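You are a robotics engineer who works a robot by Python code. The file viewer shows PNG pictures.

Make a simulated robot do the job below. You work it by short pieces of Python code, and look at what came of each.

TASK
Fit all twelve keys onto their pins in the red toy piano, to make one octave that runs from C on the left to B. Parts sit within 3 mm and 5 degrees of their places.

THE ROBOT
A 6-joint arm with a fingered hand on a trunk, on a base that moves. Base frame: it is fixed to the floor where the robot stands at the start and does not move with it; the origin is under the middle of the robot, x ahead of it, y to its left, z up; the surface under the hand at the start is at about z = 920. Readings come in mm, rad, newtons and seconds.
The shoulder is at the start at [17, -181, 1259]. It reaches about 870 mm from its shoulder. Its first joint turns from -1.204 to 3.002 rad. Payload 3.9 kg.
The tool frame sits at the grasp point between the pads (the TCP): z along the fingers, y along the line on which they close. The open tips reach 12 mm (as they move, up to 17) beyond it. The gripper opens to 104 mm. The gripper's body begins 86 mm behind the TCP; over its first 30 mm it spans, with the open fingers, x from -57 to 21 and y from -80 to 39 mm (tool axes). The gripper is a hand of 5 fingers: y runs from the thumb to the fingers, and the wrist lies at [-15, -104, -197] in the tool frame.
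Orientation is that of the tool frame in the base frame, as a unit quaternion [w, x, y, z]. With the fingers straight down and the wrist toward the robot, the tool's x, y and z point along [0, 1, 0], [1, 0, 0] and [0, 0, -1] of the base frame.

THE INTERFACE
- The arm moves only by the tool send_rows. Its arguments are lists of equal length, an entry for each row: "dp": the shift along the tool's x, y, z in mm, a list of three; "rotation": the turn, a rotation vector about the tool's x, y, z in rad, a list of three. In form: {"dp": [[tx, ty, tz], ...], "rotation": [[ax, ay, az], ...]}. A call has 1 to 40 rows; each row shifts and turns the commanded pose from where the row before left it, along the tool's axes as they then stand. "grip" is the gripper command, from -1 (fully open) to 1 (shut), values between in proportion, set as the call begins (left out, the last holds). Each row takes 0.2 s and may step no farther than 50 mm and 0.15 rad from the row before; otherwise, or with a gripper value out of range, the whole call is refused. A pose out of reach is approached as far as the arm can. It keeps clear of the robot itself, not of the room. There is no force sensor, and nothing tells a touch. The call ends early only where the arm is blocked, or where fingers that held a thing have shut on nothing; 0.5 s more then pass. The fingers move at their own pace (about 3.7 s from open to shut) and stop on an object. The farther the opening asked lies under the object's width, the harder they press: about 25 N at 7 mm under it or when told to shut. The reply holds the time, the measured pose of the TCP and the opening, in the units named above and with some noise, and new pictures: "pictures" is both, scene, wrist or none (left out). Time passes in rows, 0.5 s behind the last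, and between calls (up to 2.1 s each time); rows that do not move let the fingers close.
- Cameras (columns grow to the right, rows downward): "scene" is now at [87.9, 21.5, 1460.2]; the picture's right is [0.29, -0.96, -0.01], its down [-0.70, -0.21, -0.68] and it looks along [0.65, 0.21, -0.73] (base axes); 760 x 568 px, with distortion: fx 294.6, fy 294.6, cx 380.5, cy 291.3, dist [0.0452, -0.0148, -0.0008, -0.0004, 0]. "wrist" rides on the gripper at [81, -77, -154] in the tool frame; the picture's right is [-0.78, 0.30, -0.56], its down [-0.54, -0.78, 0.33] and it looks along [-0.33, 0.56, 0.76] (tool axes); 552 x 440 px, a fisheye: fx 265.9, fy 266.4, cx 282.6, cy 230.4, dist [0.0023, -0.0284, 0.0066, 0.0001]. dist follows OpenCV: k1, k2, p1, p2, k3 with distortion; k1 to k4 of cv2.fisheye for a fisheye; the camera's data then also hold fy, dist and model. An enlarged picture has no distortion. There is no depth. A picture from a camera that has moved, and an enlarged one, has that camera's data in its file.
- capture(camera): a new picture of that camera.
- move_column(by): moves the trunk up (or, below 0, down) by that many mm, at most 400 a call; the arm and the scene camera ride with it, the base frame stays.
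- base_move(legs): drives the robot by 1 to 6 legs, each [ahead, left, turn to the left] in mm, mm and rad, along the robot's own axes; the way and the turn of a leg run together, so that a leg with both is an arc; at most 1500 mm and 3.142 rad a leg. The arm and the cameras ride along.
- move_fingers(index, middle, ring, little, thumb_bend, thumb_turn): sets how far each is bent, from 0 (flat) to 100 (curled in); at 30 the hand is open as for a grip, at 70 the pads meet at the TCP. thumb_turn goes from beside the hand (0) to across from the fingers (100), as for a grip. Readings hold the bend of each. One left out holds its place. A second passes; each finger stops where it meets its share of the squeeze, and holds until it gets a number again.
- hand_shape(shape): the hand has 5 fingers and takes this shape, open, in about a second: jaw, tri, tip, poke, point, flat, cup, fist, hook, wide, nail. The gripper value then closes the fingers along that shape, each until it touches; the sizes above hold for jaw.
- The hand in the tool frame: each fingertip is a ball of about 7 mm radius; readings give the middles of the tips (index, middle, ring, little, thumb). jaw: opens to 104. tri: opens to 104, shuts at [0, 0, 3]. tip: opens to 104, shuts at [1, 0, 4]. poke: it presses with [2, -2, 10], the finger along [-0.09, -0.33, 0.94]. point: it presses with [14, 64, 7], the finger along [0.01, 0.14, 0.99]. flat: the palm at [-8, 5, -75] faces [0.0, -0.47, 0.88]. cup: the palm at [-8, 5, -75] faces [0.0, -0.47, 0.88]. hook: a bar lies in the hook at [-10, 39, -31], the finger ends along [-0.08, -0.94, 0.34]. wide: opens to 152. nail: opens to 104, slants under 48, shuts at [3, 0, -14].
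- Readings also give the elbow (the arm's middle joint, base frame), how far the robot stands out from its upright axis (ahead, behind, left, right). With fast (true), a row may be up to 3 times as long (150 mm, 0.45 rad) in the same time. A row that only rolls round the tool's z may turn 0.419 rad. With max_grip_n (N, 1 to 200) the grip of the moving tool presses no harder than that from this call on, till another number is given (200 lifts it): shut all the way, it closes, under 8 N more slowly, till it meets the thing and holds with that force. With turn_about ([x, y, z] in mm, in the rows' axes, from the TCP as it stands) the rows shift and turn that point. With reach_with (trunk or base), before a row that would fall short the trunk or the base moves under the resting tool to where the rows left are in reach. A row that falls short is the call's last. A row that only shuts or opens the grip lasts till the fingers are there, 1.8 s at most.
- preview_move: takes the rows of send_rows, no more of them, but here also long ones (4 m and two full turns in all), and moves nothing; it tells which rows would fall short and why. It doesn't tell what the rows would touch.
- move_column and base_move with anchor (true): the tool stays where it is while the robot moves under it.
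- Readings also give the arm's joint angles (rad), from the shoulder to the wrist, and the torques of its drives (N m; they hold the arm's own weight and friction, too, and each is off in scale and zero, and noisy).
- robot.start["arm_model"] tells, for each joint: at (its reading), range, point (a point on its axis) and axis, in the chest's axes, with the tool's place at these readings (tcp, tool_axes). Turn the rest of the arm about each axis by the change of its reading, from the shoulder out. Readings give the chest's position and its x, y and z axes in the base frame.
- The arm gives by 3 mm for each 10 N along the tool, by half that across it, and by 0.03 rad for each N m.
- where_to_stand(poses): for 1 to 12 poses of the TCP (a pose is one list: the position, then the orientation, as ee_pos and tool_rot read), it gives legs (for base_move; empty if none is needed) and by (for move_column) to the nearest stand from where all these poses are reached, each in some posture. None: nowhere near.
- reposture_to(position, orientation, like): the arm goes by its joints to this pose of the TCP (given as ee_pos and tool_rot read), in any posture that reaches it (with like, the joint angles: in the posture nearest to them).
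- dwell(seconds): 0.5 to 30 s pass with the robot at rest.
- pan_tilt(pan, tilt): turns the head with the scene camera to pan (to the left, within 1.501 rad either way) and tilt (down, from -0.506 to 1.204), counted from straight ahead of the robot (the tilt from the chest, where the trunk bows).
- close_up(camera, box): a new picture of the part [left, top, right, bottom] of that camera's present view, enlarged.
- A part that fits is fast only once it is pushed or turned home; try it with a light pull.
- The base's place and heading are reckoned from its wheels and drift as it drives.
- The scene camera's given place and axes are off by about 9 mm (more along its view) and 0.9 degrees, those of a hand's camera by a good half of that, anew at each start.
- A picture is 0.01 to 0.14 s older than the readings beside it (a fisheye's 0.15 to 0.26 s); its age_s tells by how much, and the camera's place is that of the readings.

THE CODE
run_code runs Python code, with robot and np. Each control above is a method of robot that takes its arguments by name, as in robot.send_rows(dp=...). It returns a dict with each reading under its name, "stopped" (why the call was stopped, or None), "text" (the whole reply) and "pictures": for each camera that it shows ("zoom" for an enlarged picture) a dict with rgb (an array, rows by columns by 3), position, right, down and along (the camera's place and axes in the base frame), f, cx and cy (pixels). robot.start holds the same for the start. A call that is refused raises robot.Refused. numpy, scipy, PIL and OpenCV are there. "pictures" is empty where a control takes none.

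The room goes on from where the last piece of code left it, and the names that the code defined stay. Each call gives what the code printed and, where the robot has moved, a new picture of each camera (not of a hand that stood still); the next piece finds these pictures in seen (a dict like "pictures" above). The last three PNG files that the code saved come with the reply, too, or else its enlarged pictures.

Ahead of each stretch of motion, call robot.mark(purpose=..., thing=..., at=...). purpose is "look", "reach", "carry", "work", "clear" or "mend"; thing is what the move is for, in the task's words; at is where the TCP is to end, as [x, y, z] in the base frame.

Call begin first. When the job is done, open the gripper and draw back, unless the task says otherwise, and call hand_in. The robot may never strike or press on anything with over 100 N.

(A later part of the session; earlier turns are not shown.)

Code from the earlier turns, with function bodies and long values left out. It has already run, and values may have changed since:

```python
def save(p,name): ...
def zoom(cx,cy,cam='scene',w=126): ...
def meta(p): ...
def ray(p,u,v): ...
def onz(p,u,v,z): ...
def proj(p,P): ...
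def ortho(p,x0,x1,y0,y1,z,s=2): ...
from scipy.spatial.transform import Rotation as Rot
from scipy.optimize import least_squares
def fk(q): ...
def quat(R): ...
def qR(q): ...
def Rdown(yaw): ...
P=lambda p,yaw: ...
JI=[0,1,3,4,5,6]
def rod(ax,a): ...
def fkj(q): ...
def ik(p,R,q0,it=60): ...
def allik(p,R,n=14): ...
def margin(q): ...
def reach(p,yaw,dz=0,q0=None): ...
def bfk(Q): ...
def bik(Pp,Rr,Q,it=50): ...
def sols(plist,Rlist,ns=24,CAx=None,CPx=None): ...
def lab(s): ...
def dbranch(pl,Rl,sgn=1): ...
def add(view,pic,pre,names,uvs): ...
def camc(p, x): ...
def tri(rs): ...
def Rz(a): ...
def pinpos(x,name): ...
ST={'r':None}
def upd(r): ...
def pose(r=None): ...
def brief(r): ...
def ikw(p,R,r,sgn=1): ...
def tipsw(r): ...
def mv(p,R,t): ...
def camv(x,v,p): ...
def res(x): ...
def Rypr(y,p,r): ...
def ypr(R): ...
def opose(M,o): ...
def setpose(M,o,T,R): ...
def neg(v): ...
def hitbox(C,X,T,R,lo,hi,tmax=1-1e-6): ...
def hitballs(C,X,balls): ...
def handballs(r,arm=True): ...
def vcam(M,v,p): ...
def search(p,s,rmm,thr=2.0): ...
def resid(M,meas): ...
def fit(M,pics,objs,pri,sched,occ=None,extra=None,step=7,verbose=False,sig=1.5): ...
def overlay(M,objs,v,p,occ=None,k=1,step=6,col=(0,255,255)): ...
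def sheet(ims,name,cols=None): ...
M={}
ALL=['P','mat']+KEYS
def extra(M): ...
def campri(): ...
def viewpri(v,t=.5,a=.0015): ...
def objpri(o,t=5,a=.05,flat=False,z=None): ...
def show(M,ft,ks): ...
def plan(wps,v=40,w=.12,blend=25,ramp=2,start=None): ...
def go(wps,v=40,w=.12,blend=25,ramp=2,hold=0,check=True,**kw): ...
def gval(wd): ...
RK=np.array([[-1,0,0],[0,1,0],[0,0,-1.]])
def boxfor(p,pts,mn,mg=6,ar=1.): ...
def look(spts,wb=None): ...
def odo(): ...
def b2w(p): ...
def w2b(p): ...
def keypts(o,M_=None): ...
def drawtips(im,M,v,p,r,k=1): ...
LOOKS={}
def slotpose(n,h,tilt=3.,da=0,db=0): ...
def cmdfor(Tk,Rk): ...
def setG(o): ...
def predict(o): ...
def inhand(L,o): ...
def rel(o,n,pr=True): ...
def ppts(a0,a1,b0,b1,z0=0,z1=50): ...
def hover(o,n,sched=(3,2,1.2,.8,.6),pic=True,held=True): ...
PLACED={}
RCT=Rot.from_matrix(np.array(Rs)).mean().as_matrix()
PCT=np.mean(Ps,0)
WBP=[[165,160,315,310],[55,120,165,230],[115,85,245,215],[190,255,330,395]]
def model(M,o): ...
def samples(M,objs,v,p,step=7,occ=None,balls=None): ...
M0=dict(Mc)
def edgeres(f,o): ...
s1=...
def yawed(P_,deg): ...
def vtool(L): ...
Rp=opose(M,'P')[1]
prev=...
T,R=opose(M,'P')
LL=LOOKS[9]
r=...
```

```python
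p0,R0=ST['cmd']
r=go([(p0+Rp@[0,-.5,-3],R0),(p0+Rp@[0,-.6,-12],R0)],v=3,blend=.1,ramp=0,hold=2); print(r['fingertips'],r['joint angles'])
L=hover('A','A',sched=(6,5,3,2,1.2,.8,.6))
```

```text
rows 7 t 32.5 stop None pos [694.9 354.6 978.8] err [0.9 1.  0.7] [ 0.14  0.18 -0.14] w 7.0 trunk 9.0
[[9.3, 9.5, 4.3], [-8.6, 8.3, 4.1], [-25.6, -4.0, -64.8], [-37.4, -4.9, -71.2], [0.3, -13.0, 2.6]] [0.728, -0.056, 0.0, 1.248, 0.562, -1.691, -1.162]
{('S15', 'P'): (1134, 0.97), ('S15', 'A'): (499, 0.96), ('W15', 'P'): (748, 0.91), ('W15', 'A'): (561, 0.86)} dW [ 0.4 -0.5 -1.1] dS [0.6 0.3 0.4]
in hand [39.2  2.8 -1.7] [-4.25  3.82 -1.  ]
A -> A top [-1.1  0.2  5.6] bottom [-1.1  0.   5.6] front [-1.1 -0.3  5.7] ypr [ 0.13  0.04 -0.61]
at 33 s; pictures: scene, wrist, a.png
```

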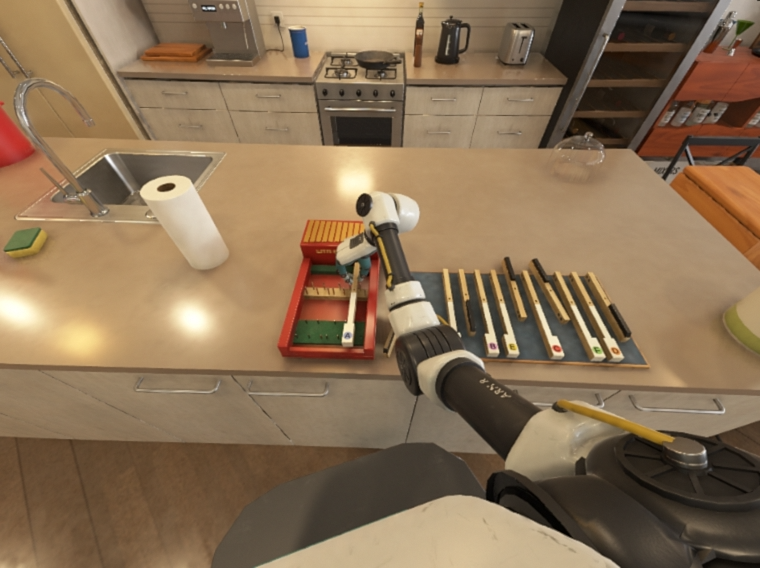

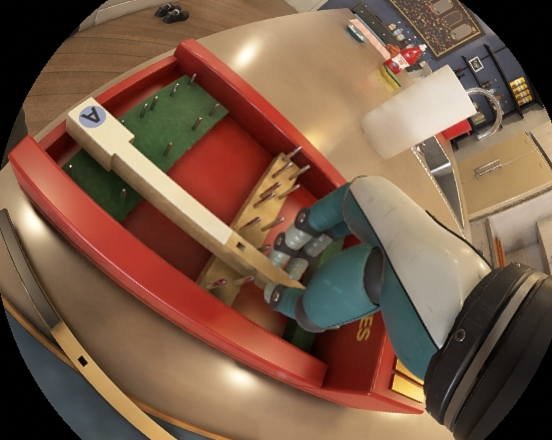

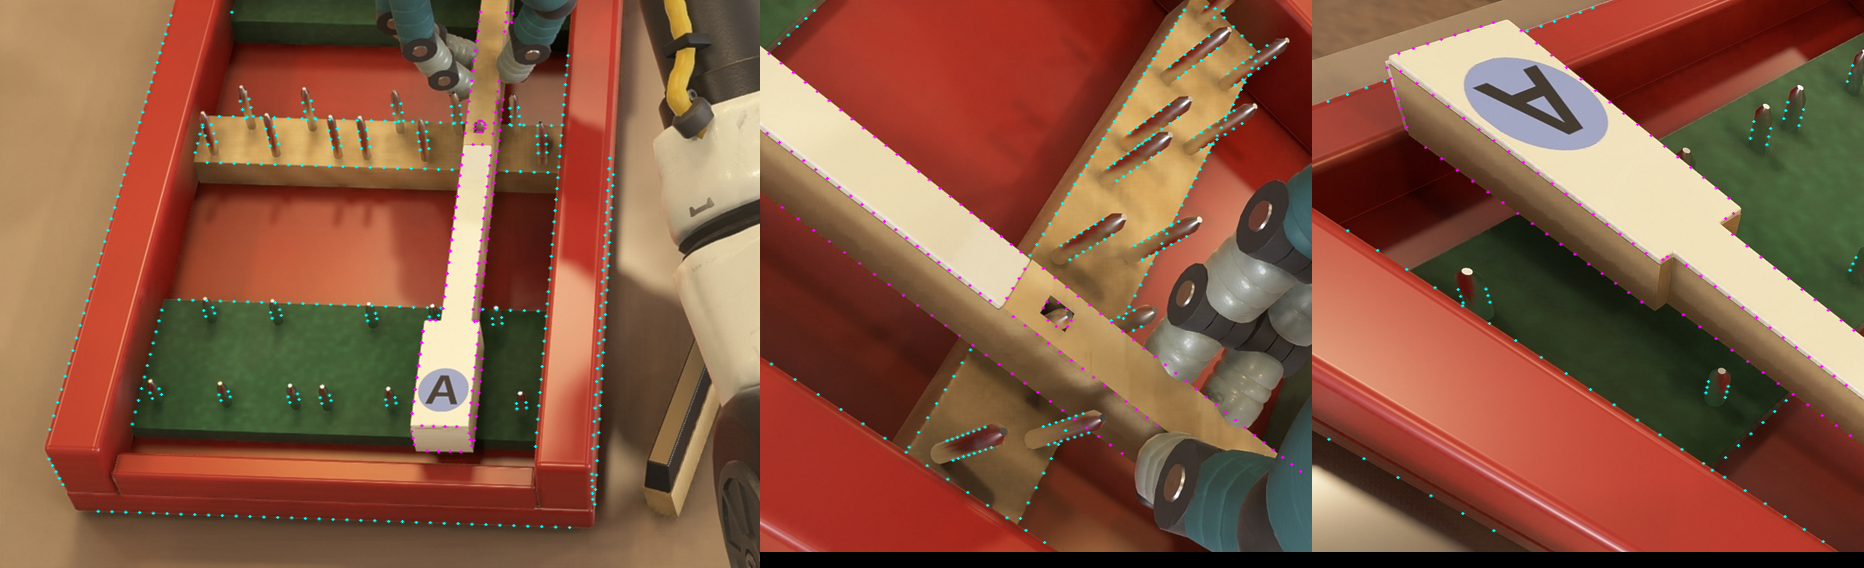

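```python
robot.mark(purpose='clear',thing='key A',at=(ST['cmd'][0]+[0,0,40]).tolist())
r=upd(robot.send_rows(dp=[[0,0,0]]*2,rotation=[[0,0,0]]*2,grip=gval(22))); brief(r); print(r['fingertips'])
L=hover('A','A',sched=(6,5,3,2,1.2,.8,.6),held=False)
```

```text
t 34.1 stop None pos [694.6 355.  978.8] yaw 85.64 z [ 0.068 -0.005 -0.998] w 22.7 q [ 0.73 -0.06  0.    1.25  0.56 -1.69 -1.17] trunk [-448.0, 9.0]
[[9.0, 17.9, 4.0], [-7.3, 18.0, 4.2], [-25.1, -7.3, -56.3], [-36.2, -7.4, -61.7], [0.3, -18.9, 2.0]]
{('S16', 'P'): (1142, 0.95), ('S16', 'A'): (540, 0.99), ('W16', 'P'): (788, 0.91), ('W16', 'A'): (568, 0.88)} dW [ 0.3 -0.5 -1. ] dS [0.7 0.3 0.4]
A -> A top [0.  0.2 0.8] bottom [0.1 0.6 0.8] front [ 0.1 -0.2  0.4] ypr [ 0.36 -0.17  1.04]
at 34 s; pictures: scene, wrist, a.png
```

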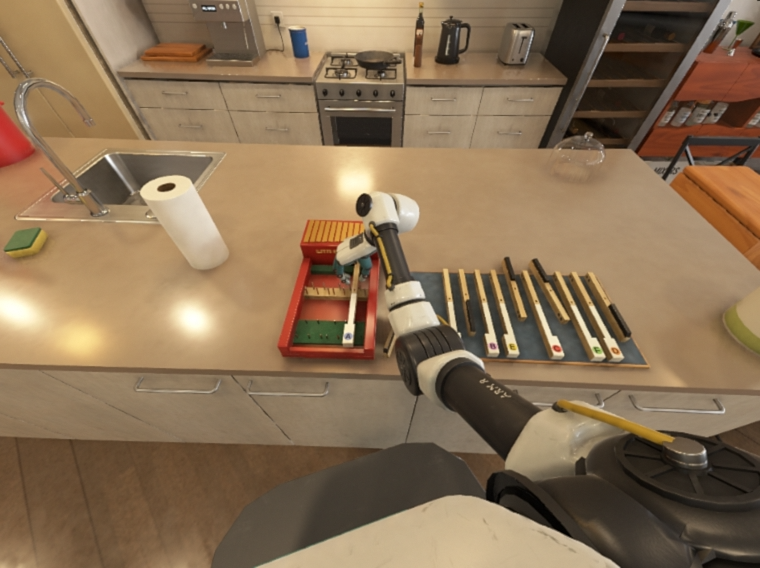

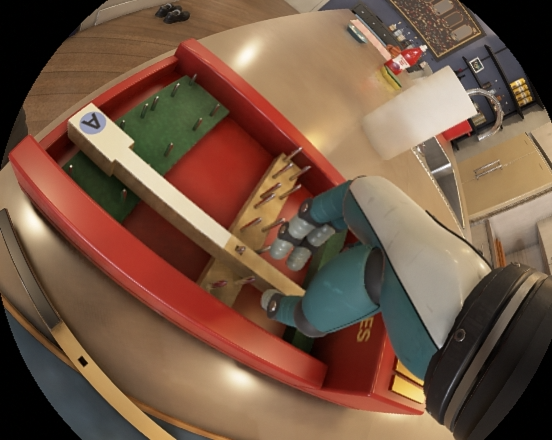

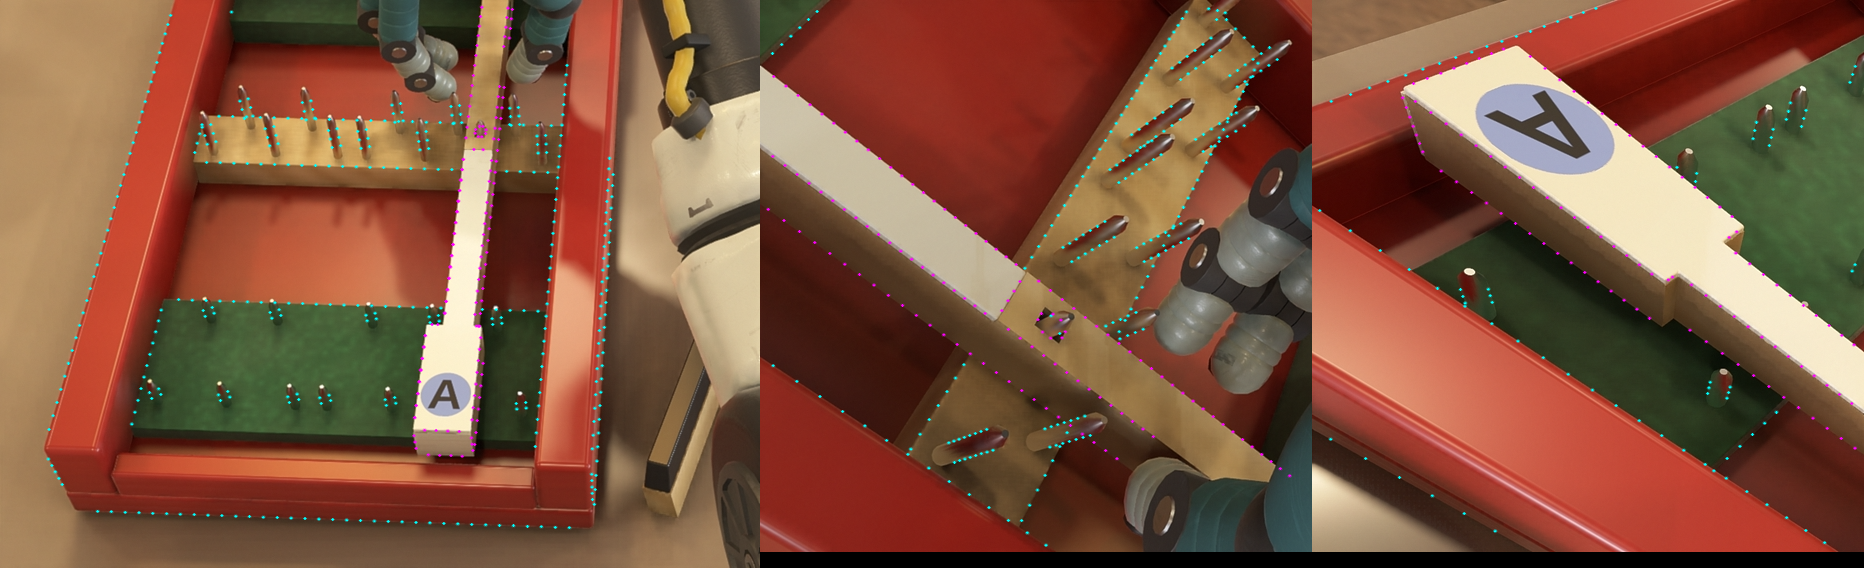

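```python
src=r'''
def slotb(n,h,tilt,da=0,db=0,yaw=0):
    T,R=opose(M,'P'); Rk=R@Rypr(np.radians(yaw),-np.radians(tilt),0)
    return T+R@[(M['abk'] if '#' in n else 0)+da,M['b'+n]+db,h]+Rk@[0,0,M['H']],Rk
def grasppose(o,off=(-28,.4,-2.5),Rg=None):
    T,R=opose(M,o); Ro,_=odo(); return w2b(T+R@off),Ro.T@R@(RK if Rg is None else Rg)
def chk(ps,sgn=1): print('reach',[(bool(ok),round(float(mg),2)) for _,ok,mg in [ikw(p,R,ST['r'],sgn) for p,R in ps]])
def Z(p,z): return np.array([p[0],p[1],z])
def close(o,force=15):
    r=upd(robot.send_rows(dp=[[0,0,0]],rotation=[[0,0,0]],grip=1,max_grip_n=force)); print('w',r['grip_width'],[r['fingertips'][i] for i in (0,1,4)])
    L=look([keypts(o)],WBP[:3]); pr={**viewpri(L['sv'],1.5,.003),**viewpri(L['wv'],2,.005),**objpri(o)}
    f=fit(M,L['pics'],ALL,pr,[4,3,2,1,.7]); L['f']=f; print('in hand',*inhand(L,o),{k:v for k,v in f['st'].items() if k[1]==o}); setG(o)
    return L
def pickdown(o,off=(-28,.4,-2.5),zc=1022,wd=24):
    p0,R0=ST['cmd']; gp,Rg=grasppose(o,off); robot.mark(purpose='reach',thing=label(o),at=gp.tolist())
    return go([(Z(p0,zc),R0),(Z(gp,zc-12),Rg),(gp,Rg)],v=28,blend=[18,25],ramp=3,grip=gval(wd))
def label(o): return 'black key' if o[0]=='b' else 'key '+o
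def carry(o,n,h=47,tilt=8.5,db=0):
    p0,R0=ST['cmd']; robot.mark(purpose='carry',thing=label(o),at=cmdfor(*slotb(n,17,6.5))[0].tolist())
    hv=cmdfor(*slotb(n,h,tilt,db=db)); pre=cmdfor(*slotb(n,h+9,tilt-1,da=-5,db=-8)); mid=cmdfor(*slotb('B',h+8,4,da=-12,db=-55)); chk([mid,pre,hv])
    return go([(p0+[0,0,58],R0),mid,pre,hv],v=30,blend=[24,30,8],ramp=3,hold=2)
'''
open('lib5.py','w').write(src); exec(src)
PLACED['A']='A'
chk([grasppose(o) for o in ['G','B','E','C','F','D']]); chk([(grasppose(o)[0]+[0,0,60],grasppose(o)[1]) for o in ['G','B','E','C','F','D']])
r=pickdown('G'); L=close('G')
sheet([drawtips(overlay(M,['G'],v,p,ALL,step=12),M,v,p,L['r']) for v,p in L['pics'][:2]],'a.png')
```

```text
reach [(True, 0.36), (True, 0.43), (True, 0.44), (True, 0.35), (False, 0.01), (False, -0.06)]
reach [(True, 0.3), (True, 0.41), (True, 0.42), (True, 0.33), (True, 0.11), (False, 0.01)]
rows 16 t 37.7 stop None pos [594.7 117.7 946.6] err [ 0.1  0.6 -1.5] [-0.02 -0.23  0.18] w 24.3 trunk 9.0
w 8.6 [[7.5, 10.4, 3.3], [-8.5, 10.1, 4.0], [0.1, -12.3, 2.0]]
in hand [-26.8   1.1  -3.4] [-0.21  0.5  -0.17] {('S17', 'G'): (165, 1.0), ('W17', 'G'): (379, 0.81)}
at 39 s; pictures: scene, wrist, a.png
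```

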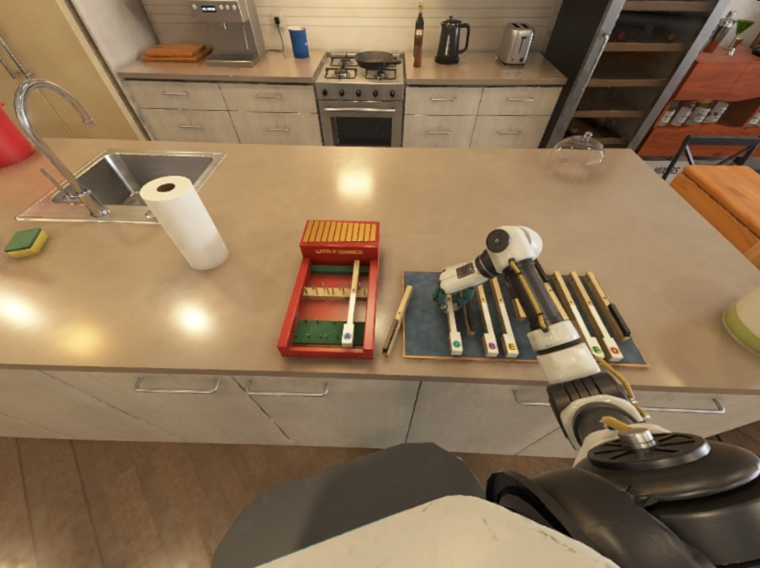

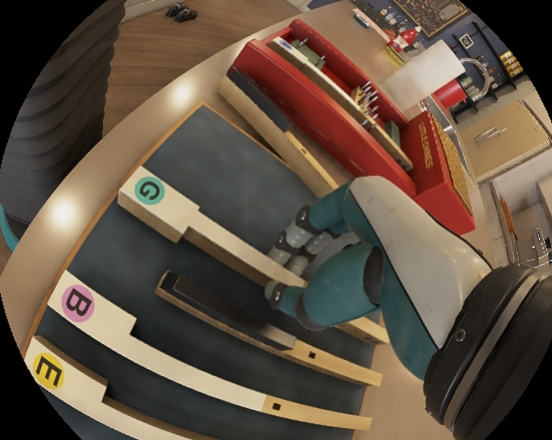

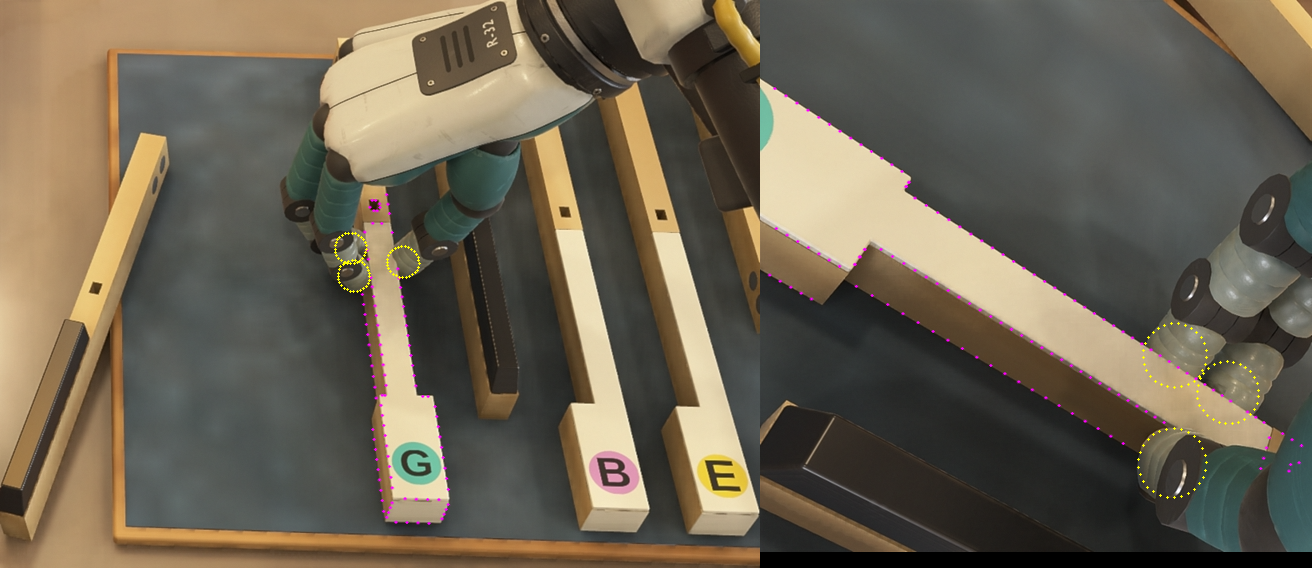

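```python
WBP=[[165,170,315,320],[100,130,220,250],[170,90,310,230],[230,270,400,400]]
r=carry('G','G',db=.3); L=hover('G','G',sched=(5,3,2,1.2,.8,.6))
```

```text
reach [(True, 0.09), (True, 0.15), (True, 0.17)]
rows 16 t 42.3 stop None pos [ 629.6  383.5 1020.3] err [-1.8 -4.7  4.6] [0.25 0.74 0.33] w 8.5 trunk 9.0
{('S18', 'P'): (584, 0.98), ('S18', 'G'): (327, 0.96), ('W18', 'P'): (191, 0.59), ('W18', 'G'): (503, 0.95)} dW [ 0.6 -2.4 -4.3] dS [0.5 0.1 0.2]
in hand [-27.2   1.3  -3.3] [-0.41  2.08  0.04]
G -> G top [-4.8 -6.5 53.6] bottom [-2.7 -6.5 53.7] front [-2.  -6.1 40.2] ypr [-0.17 -6.15 -0.04]
at 42 s; pictures: scene, wrist, a.png
```

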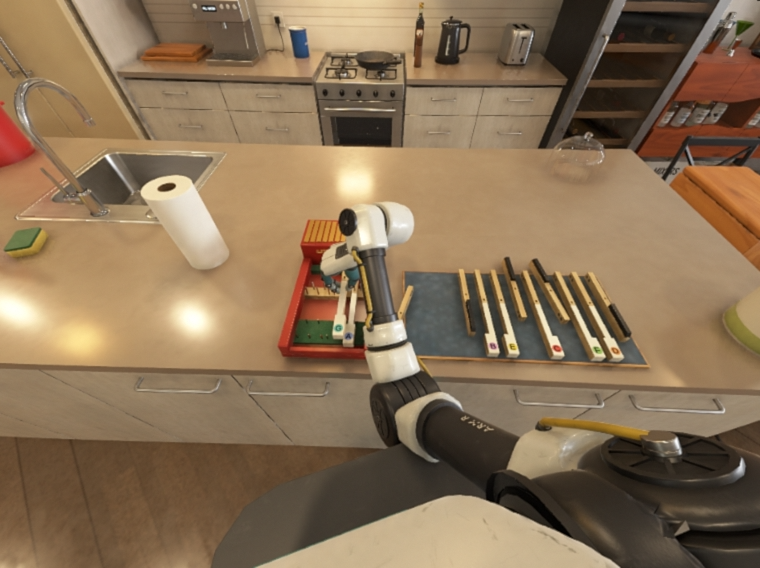

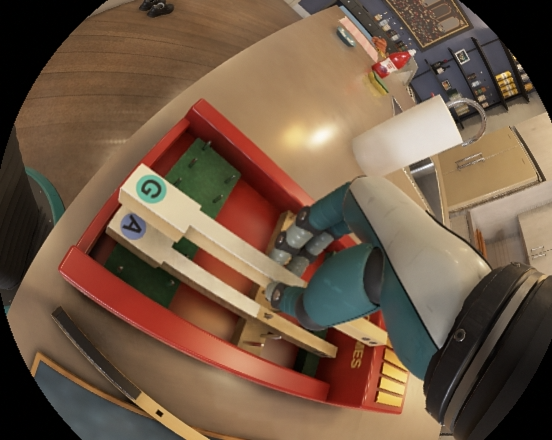

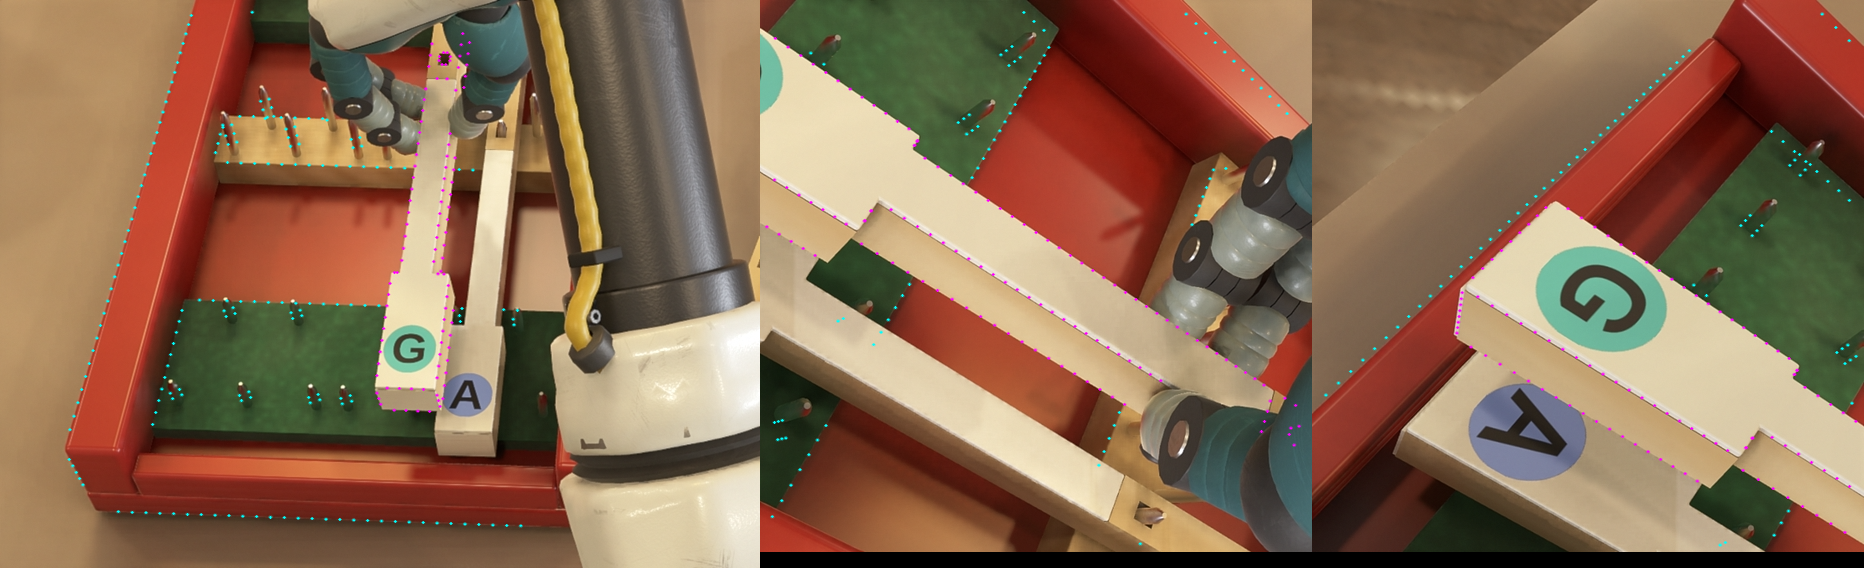

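```python
print(r['text'])
for n_ in ('G','E','C'):
  for tl in (8.5,4):
    dp,ro,_=plan([cmdfor(*slotb(n_,47,tl)),cmdfor(*slotb(n_,17,tl-2))],v=10,start=pose()); print(n_,tl,robot.preview_move(dp=dp,rotation=ro)['text'][:600])
print(robot.preview_move(dp=[[0,0,0]],rotation=[[0,0,0]])['text']); print(tipsw(r).round(1)); print((np.array(r['fingertips'])@ST['cmd'][1].T+ST['cmd'][0]).round(1))
```

```text
time: 42.3
ee_pos: [629.6, 383.5, 1020.3]
tool_rot: [0.071, 0.075, 0.995, -0.004]
grip_width: 8.5
shape: tri
bend: [68.0, 68.0, 100.0, 100.0, 66.0, 100.0]
fingertips: [[7.5, 10.4, 3.3], [-8.5, 10.1, 4.0], [-24.6, -5.4, -65.5], [-37.0, -6.2, -70.4], [0.1, -12.3, 2.0]]
joint angles: [0.538, -0.229, 0.0, 1.7, 0.354, -1.841, -1.054]
joint torques: [21.2, -3.05, 0.38, 7.95, 0.01, 0.88, -0.2]
elbow: [318.9, 288.7, 1082.4]
out of reach, approached as far as the arm can: row 14 (row 14: the arm would meet the robot's body; short by 6.0 mm and 0.017 rad)
joints allow a turn about the tool's z of: [0.0, -0.349]
trunk travel left (down, up): [-448.0, 9.0]
robot x, y, heading: [99.3, 360.9, 0.169]
stands out: [578.0, 304.0, 284.0, 284.0]
chest position: [73.9, 355.3, 1344.3]
chest axes: [[0.9861, 0.1663, -0.0019], [-0.1663, 0.9861, 0.0011], [0.002, -0.0008, 1.0]]
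head pan, tilt: [-0.3, 0.869]
G 8.5 would fall short: row 2, 3 (row 2: the arm would meet the robot's body; short by 6.0 mm and 0.017 rad; another posture of the arm reaches the last pose; with reach_with the robot looks for a place from which the rows are in reach)
fingertips at the last pose, as now bent (base frame): [[629.0, 404.0, 975.0], [646.0, 402.0, 977.0], [648.0, 386.0, 1048.0], [658.0, 384.0, 1056.0], [633.0, 382.0, 978.0]]
G 4 every row is in reach
fingertips at the last pose, as now bent (base frame): [[629.0, 404.0, 977.0], [646.0, 402.0, 979.0], [654.0, 385.0, 1049.0], [665.0, 383.0, 1056.0], [633.0, 382.0, 980.0]]
E 8.5 would fall short: row 2, 3, 4, 5, 6, 7 (row 2: the arm would meet the robot's body; short by 6.0 mm and 0.0 rad; another posture of the arm reaches the last pose; with reach_with the robot looks for a place from which the rows are in reach)
fingertips at the last pose, as now bent (base frame): [[635.0, 444.0, 974.0], [652.0, 441.0, 977.0], [654.0, 426.0, 1048.0], [665.0, 423.0, 1056.0], [639.0, 421.0, 978.0]]
E 4 would fall short: row 2, 3, 4, 5, 6, 7 (row 2: the arm would meet the robot's body; short by 5.0 mm and 0.0 rad; another posture of the arm reaches the last pose; with reach_with the robot looks for a place from which the rows are in reach)
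fingertips at the last pose, as now bent (base frame): [[636.0, 444.0, 977.0], [652.0, 441.0, 979.0], [660.0, 425.0, 1049.0], [671.0, 422.0, 1056.0], [640.0, 421.0, 980.0]]
C 8.5 would fall short: row 2, 3, 4, 5, 6, 7, 8, 9, 10, 11, 12, 13 (row 2: the arm would meet the robot's body; short by 6.0 mm and 0.0 rad; another posture of the arm reaches the last pose; with reach_with the robot looks for a place from which the rows are in reach)
fingertips at the last pose, as now bent (base frame): [[644.0, 500.0, 974.0], [661.0, 498.0, 977.0], [663.0, 482.0, 1048.0], [674.0, 480.0, 1056.0], [648.0, 478.0, 978.0]]
C 4 would fall short: row 2, 3, 4, 5, 6, 7, 8, 9, 10, 11, 12, 13 (row 2: the arm would meet the robot's body; short by 5.0 mm and 0.0 rad; another posture of the arm reaches the last pose; with reach_with the robot looks for a place from which the rows are in reach)
fingertips at the last pose, as now bent (base frame): [[644.0, 500.0, 977.0], [661.0, 497.0, 978.0], [669.0, 481.0, 1049.0], [680.0, 478.0, 1056.0], [648.0, 477.0, 980.0]]
every row is in reach
fingertips at the last pose, as now bent (base frame): [[623.0, 394.0, 1016.0], [640.0, 391.0, 1019.0], [643.0, 376.0, 1089.0], [654.0, 373.0, 1097.0], [627.0, 371.0, 1019.0]]
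[[ 624.3  394.8 1016. ]
 [ 640.   392.1 1017.6]
 [ 643.7  375.7 1088.6]
 [ 655.   373.2 1095.2]
 [ 627.9  371.3 1018.3]]
[[ 626.2  399.5 1011.3]
 [ 641.9  396.8 1013.1]
 [ 644.5  380.6 1084.2]
 [ 655.8  378.1 1091. ]
 [ 629.7  376.  1013.7]]
at 42 s; pictures: scene, wrist
```

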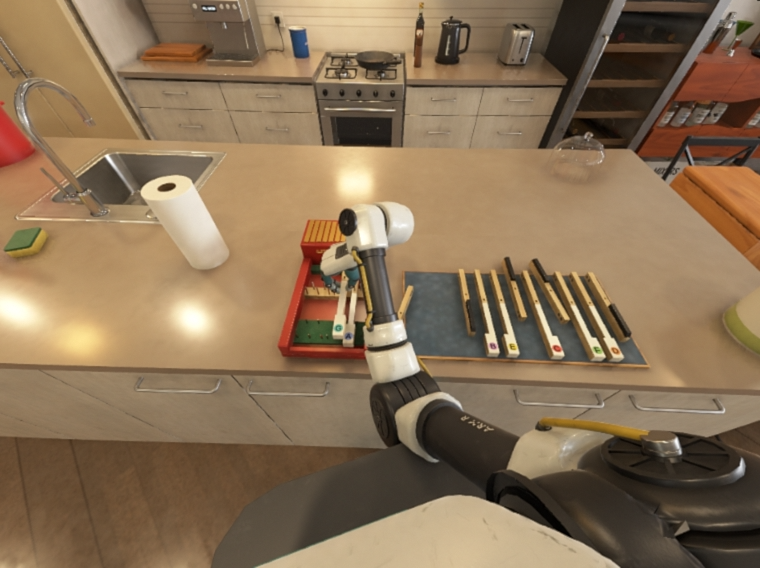

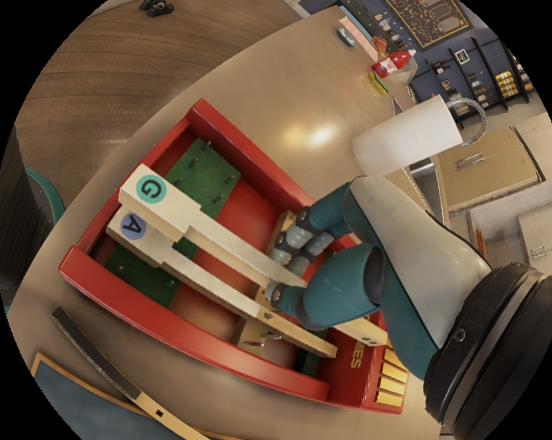

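```python
Tp,Rp=opose(M,'P')
def robP(r=None):
    r=r or ST['r']; x,y,h=r['robot x, y, heading']; Tp,Rp=opose(M,'P'); w=b2w(np.array([x,y,0.])); a=Rp.T@(w-Tp)
    return a[0],a[1],np.degrees(h+M.get(ST['stand']+'.yaw',0)-M['P.yaw'])
print(robP())
def standq(st,poses,sgn=1,dz=0):
    a,b,h=st; Rb=Rp@Rz(np.radians(h)); c=Tp+Rp@[a,b,0]+Rb@[-26,-2,0]; c[2]=1344.4+dz
    sg=np.broadcast_to(sgn,len(poses))
    Q,ok,mg=bik((np.array([p for p,_ in poses])-c)@Rb,Rb.T@np.array([R for _,R in poses]),np.array([[0.7,0.2,0,1.1,0.8*s,-1.8,-1.4*s] for s in sg]))
    mg=np.minimum(np.minimum(mg,Q[:,1]+.22),Q[:,3]-.5); return np.where(ok&(Q[:,5]<0),mg,-1),Q
def toolw(kp,off=(-28,.4,-2.5)): return kp[0]+kp[1]@off,kp[1]@RK
def up(p,d): return p[0]+[0,0,d],p[1]
for h in (20,25,30):
  for a in (-560,-590,-620):
    for b in (-90,-60,-20):
        ps=[toolw(slotb(n,hh,tl)) for n in ('B','G','E','C') for hh,tl in ((56,9.5),(17,9))]+[up(toolw(opose(M,o)),d) for o in ('B','E','C') for d in (0,60)]
        mg,_=standq((a,b,h),ps); print(h,a,b,'slots BGEC',mg.reshape(-1,2).min(1).round(2)[:4],'keys BEC',mg.reshape(-1,2).min(1).round(2)[4:])
```

```text
(np.float64(-551.9956423765194), np.float64(-128.80547278028553), np.float64(18.478670416883418))
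20 -560 -90 slots BGEC [ 0.16  0.14  0.03 -0.1 ] keys BEC [0.45 0.43 0.26]
20 -560 -60 slots BGEC [ 0.19  0.15  0.11 -0.04] keys BEC [ 0.44  0.39 -1.  ]
20 -560 -20 slots BGEC [0.25 0.17 0.15 0.06] keys BEC [ 0.4   0.31 -1.  ]
20 -590 -90 slots BGEC [ 0.2   0.18  0.08 -0.04] keys BEC [ 0.32  0.28 -1.  ]
20 -590 -60 slots BGEC [0.21 0.2  0.15 0.02] keys BEC [ 0.3   0.24 -1.  ]
20 -590 -20 slots BGEC [0.25 0.2  0.2  0.11] keys BEC [ 0.25  0.06 -1.  ]
20 -620 -90 slots BGEC [0.24 0.21 0.12 0.01] keys BEC [ 0.23  0.19 -1.  ]
20 -620 -60 slots BGEC [0.24 0.25 0.19 0.06] keys BEC [ 0.2 -1.  -1. ]
20 -620 -20 slots BGEC [0.26 0.24 0.25 0.15] keys BEC [-0.12 -1.   -1.  ]
25 -560 -90 slots BGEC [0.23 0.19 0.15 0.  ] keys BEC [0.68 0.64 0.41]
25 -560 -60 slots BGEC [0.29 0.2  0.18 0.08] keys BEC [0.66 0.58 0.13]
25 -560 -20 slots BGEC [0.41 0.26 0.2  0.19] keys BEC [ 0.59  0.47 -1.  ]
25 -590 -90 slots BGEC [0.25 0.23 0.2  0.06] keys BEC [ 0.51  0.46 -0.07]
25 -590 -60 slots BGEC [0.29 0.24 0.23 0.13] keys BEC [ 0.48  0.41 -1.  ]
25 -590 -20 slots BGEC [0.38 0.27 0.24 0.23] keys BEC [ 0.42  0.25 -1.  ]
25 -620 -90 slots BGEC [0.28 0.27 0.23 0.11] keys BEC [ 0.35  0.3  -1.  ]
25 -620 -60 slots BGEC [0.3  0.27 0.28 0.17] keys BEC [ 0.32  0.18 -1.  ]
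25 -620 -20 slots BGEC [0.35 0.29 0.27 0.26] keys BEC [ 0.22 -1.   -1.  ]
30 -560 -90 slots BGEC [0.35 0.24 0.22 0.12] keys BEC [-1. -1. -1.]
30 -560 -60 slots BGEC [0.46 0.29 0.23 0.2 ] keys BEC [-1. -1. -1.]
30 -560 -20 slots BGEC [0.44 0.41 0.29 0.22] keys BEC [-1. -1. -1.]
30 -590 -90 slots BGEC [0.35 0.28 0.26 0.17] keys BEC [ 0.65 -0.15 -0.31]
30 -590 -60 slots BGEC [0.43 0.31 0.27 0.25] keys BEC [-0.12 -0.28 -1.  ]
30 -590 -20 slots BGEC [0.57 0.39 0.31 0.26] keys BEC [-0.26 -0.11 -1.  ]
30 -620 -90 slots BGEC [0.36 0.31 0.31 0.22] keys BEC [ 0.54  0.47 -1.  ]
30 -620 -60 slots BGEC [0.41 0.33 0.31 0.29] keys BEC [ 0.49  0.31 -1.  ]
30 -620 -20 slots BGEC [0.5  0.38 0.33 0.31] keys BEC [ 0.33 -1.   -1.  ]
at 42 s; pictures: none, as the robot has not moved
```

```python
src=r'''
def sync(n=10):
    g=np.random.default_rng(1); D=[]; O=[]
    for k in range(n):
        d=g.uniform(-250,250,3); w=g.normal(size=3); w*=g.uniform(1,3)/np.linalg.norm(w)
        pv=robot.preview_move(dp=[d.tolist()],rotation=[w.tolist()]); D.append((d,Rot.from_rotvec(w).as_matrix())); O.append(np.array(pv['fingertips at the last pose, as now bent (base frame)']))
    p0,R0=pose()
    def f(x):
        R=Rot.from_rotvec(x[3:6]).as_matrix()@R0; t=x[6:].reshape(5,3)
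        return np.concatenate([((t@W.T+d)@R.T+p0+x[:3]-o).ravel() for (d,W),o in zip(D,O)])
    s=least_squares(f,np.r_[np.zeros(6),np.ravel(ST['r']['fingertips'])]); x=s.x; new=(p0+x[:3],Rot.from_rotvec(x[3:6]).as_matrix()@R0)
    print('aim-reading',x[:3].round(1),np.degrees(x[3:6]).round(2),'aim-tracked',(new[0]-ST['cmd'][0]).round(1),'rms %.2f'%s.fun.std()); ST['cmd']=new
def leg(st,frm=None):
    a,b,h=frm or robP(); th=np.radians(st[2]-h); d=Rz(-np.radians(h)-th/2)@[st[0]-a,st[1]-b,0]/np.sinc(th/2/np.pi); return [float(d[0]),float(d[1]),float(th)]
def relocate(held=None,sched=(8,6,4,2,1,.7),pts=None):
    old=ST['stand']; new='o%d'%(ST['n']+1); ST['stand']=new
    for k in ('x','y','yaw'): M[new+'.'+k]=M.get(old+'.'+k,0.)
    L=look(pts or [ppts(-168,35,-110,110,-15,30),ppts(20,226,-110,110,0,65)],[])
    pr={new+'.x':(None,8),new+'.y':(None,8),new+'.yaw':(None,.015),**viewpri(L['sv'],.3,.0005)}
    f=fit(M,L['pics'],[o for o in ALL if o!=held],pr,sched); show(M,f,pr); print(f['st'],np.round(robP(),1)); return L
def go(wps,v=40,w=.12,blend=25,ramp=2,hold=0,check=True,**kw):
    dp,ro,end=plan(wps,v,w,blend,ramp)
    if check:
        pv=robot.preview_move(dp=dp,rotation=ro)
        if not pv['text'].startswith('every row'): raise RuntimeError(pv['text'])
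    dp+=[[0,0,0]]*hold; ro+=[[0,0,0]]*hold
    r=upd(robot.send_rows(dp=dp,rotation=ro,**kw)); ST['cmd']=end
    p,R=pose(r); print('rows',len(dp),'t',r['time'],'pos',p,'err',(p-end[0]).round(1),np.degrees(Rot.from_matrix(R@end[1].T).as_rotvec()).round(2),'w',r['grip_width'],'trunk',r['trunk travel left (down, up)'][1],'q',np.round(r['joint angles'],2)[JI])
    if r['stopped'] or 'out of reach' in r['text']: ST['cmd']=(p,R); raise RuntimeError(r['text'])
    return r
'''
open('lib6.py','w').write(src); exec(src)
ST1=(-568,-75,26)
ps=[toolw(slotb(n,hh,tl)) for n in ('B','G','E','C') for hh,tl in ((56,11),(17,9))]+[up(toolw(opose(M0,o)),d) for o in ('A','G','b2','B','E','C') for d in (0,70)]
print(standq(ST1,ps)[0].round(2),leg(ST1))
r=upd(robot.base_move(legs=[leg(ST1)],anchor=True)); brief(r); print(r['robot x, y, heading'])
sync(); L=relocate('G')
sheet([overlay(M,['P','A'],v,p,ALL,step=14) for v,p in L['pics'][:1]],'a.png')
```

```text
[0.3  0.35 0.23 0.3  0.22 0.24 0.07 0.09 0.6  0.6  0.66 0.7  0.59 0.62 0.67 0.76 0.6  0.7  0.23 0.37] [5.554276356623493, 55.900334918173826, 0.13127196535303687]
t 44.2 stop None pos [ 629.4  381.7 1020.7] yaw 80.91 z [ 0.14  -0.023 -0.99 ] w 8.6 q [ 0.44  0.15  0.    1.87  0.69 -1.81 -0.86] trunk [-448.0, 9.0]
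[92.1, 417.4, 0.297]
aim-reading [0.4 0.8 0.5] [-0.06 -0.02 -0.04] aim-tracked [-1.6 -5.7  5.5] rms 0.28
o19.x=0.33(0.45)  o19.y=0.13(0.48)  o19.yaw=-0.02(0.04)  S19.tx=-0.00(0.30)  S19.ty=0.03(0.28)  S19.tz=0.04(0.27)  S19.rx=-0.01(0.02)  S19.ry=0.00(0.03)  S19.rz=-0.00(0.03)
{('S19', 'P'): (786, 0.93), ('S19', 'A'): (310, 0.99), ('S19', 'b1'): (21, 0.62)} [-567.4  -73.7   25.8]
at 44 s; pictures: scene, wrist, a.png
```

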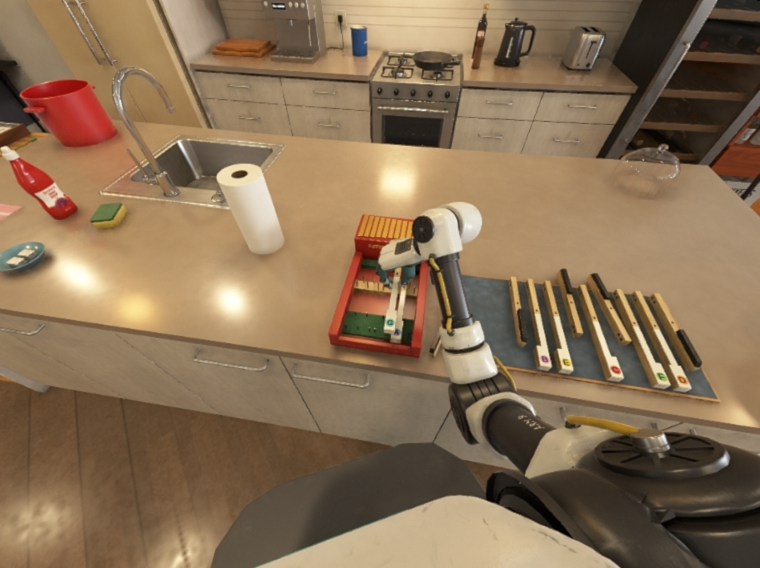

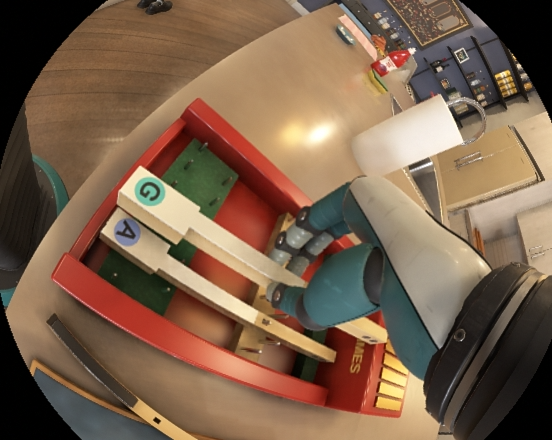

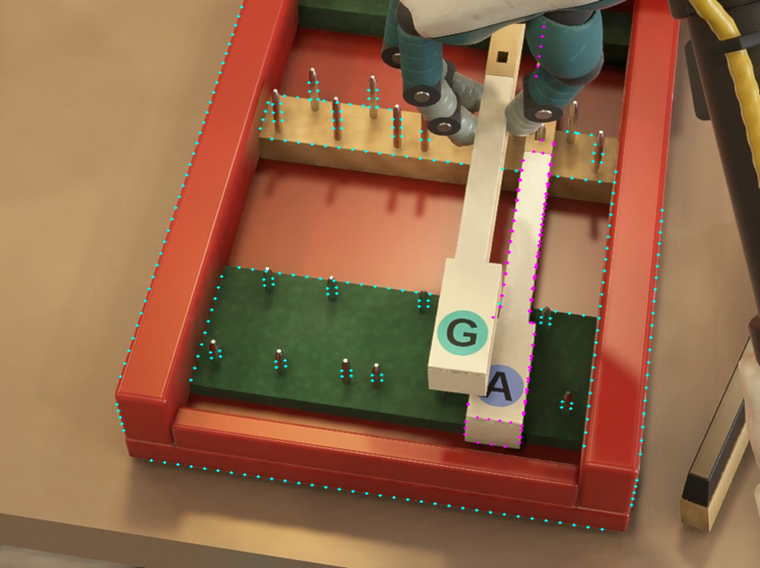

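```python
def Gm_from(off,ang):
    Rg=RK.T@Rypr(*np.radians(ang)); ST['Gm']=(-Rg@np.array(off),Rg)
Gm_from([-27.2,1.3,-3.3],[-0.41,2.08,0.04])
L=hover('G','G',sched=(5,3,2,1.2,.8,.6))
assert L['f']['st'][(L['wv'],'P')][1]>.8
r=go([cmdfor(*slotb('G',45,8.5,da=-.3,db=.3))],v=5,w=.02,ramp=1,hold=2)
L=hover('G','G')
```

```text
{('S20', 'P'): (857, 0.94), ('S20', 'G'): (404, 0.64), ('W20', 'P'): (475, 0.71), ('W20', 'G'): (487, 0.93)} dW [-0.8  0.8 -1.2] dS [-3.1 -0.4 -0.8]
in hand [-27.6   3.   -6.4] [-0.04  0.84  0.11]
G -> G top [-3.2 -7.6 55.5] bottom [-0.8 -7.2 55.7] front [ 0.2 -7.1 40. ] ypr [-0.05 -7.1   0.98]
Traceback (most recent call last):
  File "code40", line 6, in <module>
    assert L['f']['st'][(L['wv'],'P')][1]>.8
           ^^^^^^^^^^^^^^^^^^^^^^^^^^^^^^^^^
AssertionError
at 44 s; pictures: a.png
```

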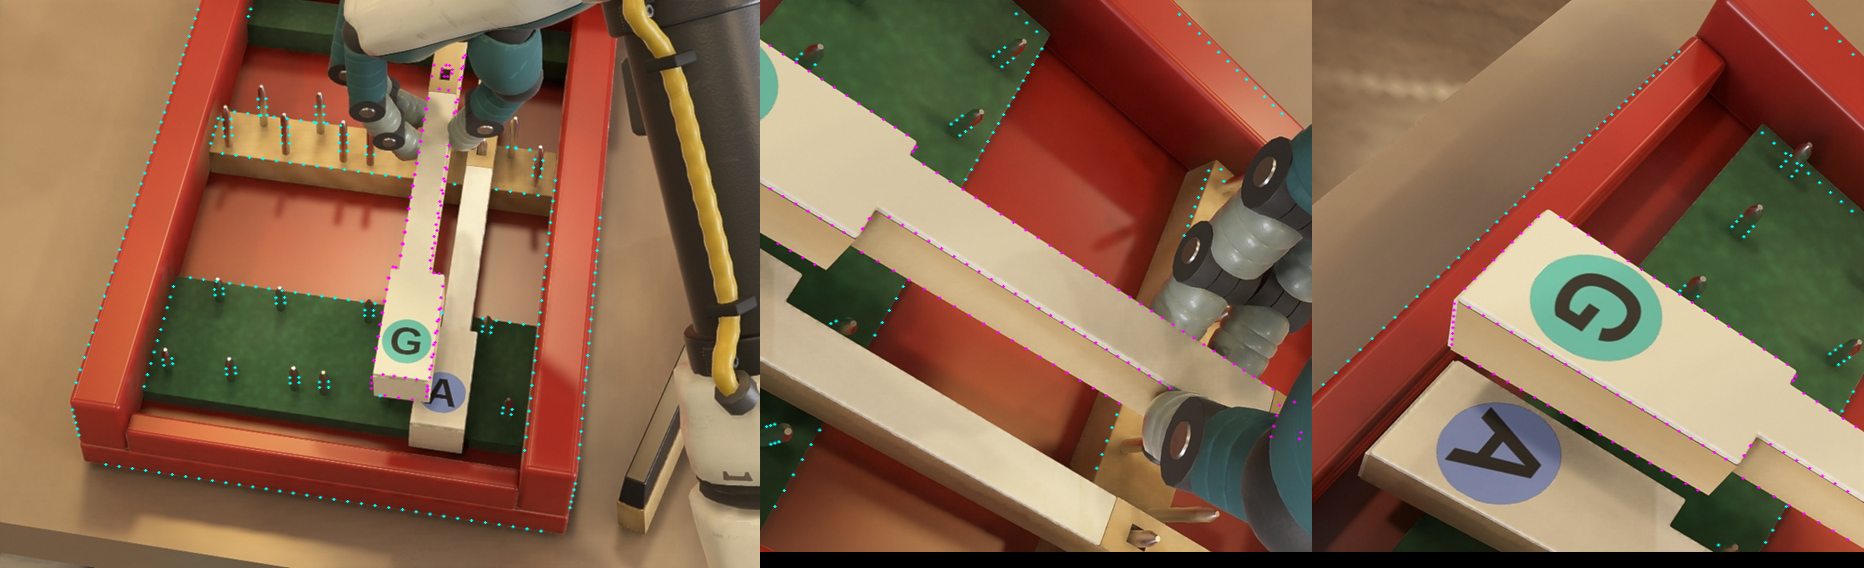

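```python
r=upd(robot.send_rows(dp=[[0,0,0]],rotation=[[0,0,0]])); brief(r)
Gm_from([-27.2,1.3,-3.3],[-0.41,2.08,0.04])
L=hover('G','G',sched=(3,2,2,1.2,.8,.6)); show(M,L['f'],viewpri(L['wv'])); print(L['f']['st']); rel('A','A')
```

```text
t 44.8 stop None pos [ 629.4  381.4 1020.9] yaw 80.90 z [ 0.14  -0.025 -0.99 ] w 8.6 q [ 0.44  0.15  0.    1.87  0.69 -1.81 -0.86] trunk [-448.0, 9.0]
{('S21', 'P'): (859, 0.93), ('S21', 'G'): (405, 0.8), ('W21', 'P'): (524, 0.81), ('W21', 'G'): (484, 0.95)} dW [-0.4 -0.3 -0.9] dS [-1.8 -0.  -0.4]
in hand [-27.5   1.9  -4.3] [ 0.45  1.78 -0.  ]
G -> G top [-2.7 -6.4 53.1] bottom [-0.5 -6.3 53.2] front [ 0.3 -7.1 39.3] ypr [ 0.37 -6.34  0.45]
W21.tx=-0.39(0.34)  W21.ty=-0.26(0.28)  W21.tz=-0.88(0.12)  W21.rx=0.47(0.06)  W21.ry=0.17(0.08)  W21.rz=0.16(0.05)
{('S21', 'P'): (859, 0.93), ('S21', 'G'): (405, 0.8), ('S21', 'A'): (397, 0.99), ('W21', 'P'): (524, 0.81), ('W21', 'G'): (484, 0.95), ('W21', 'A'): (344, 0.95)}
A -> A top [0.1 0.2 0.5] bottom [0.2 0.6 0.5] front [ 0.2 -0.2 -0. ] ypr [ 0.37 -0.25  1.09]
at 45 s; pictures: scene, wrist, a.png
```

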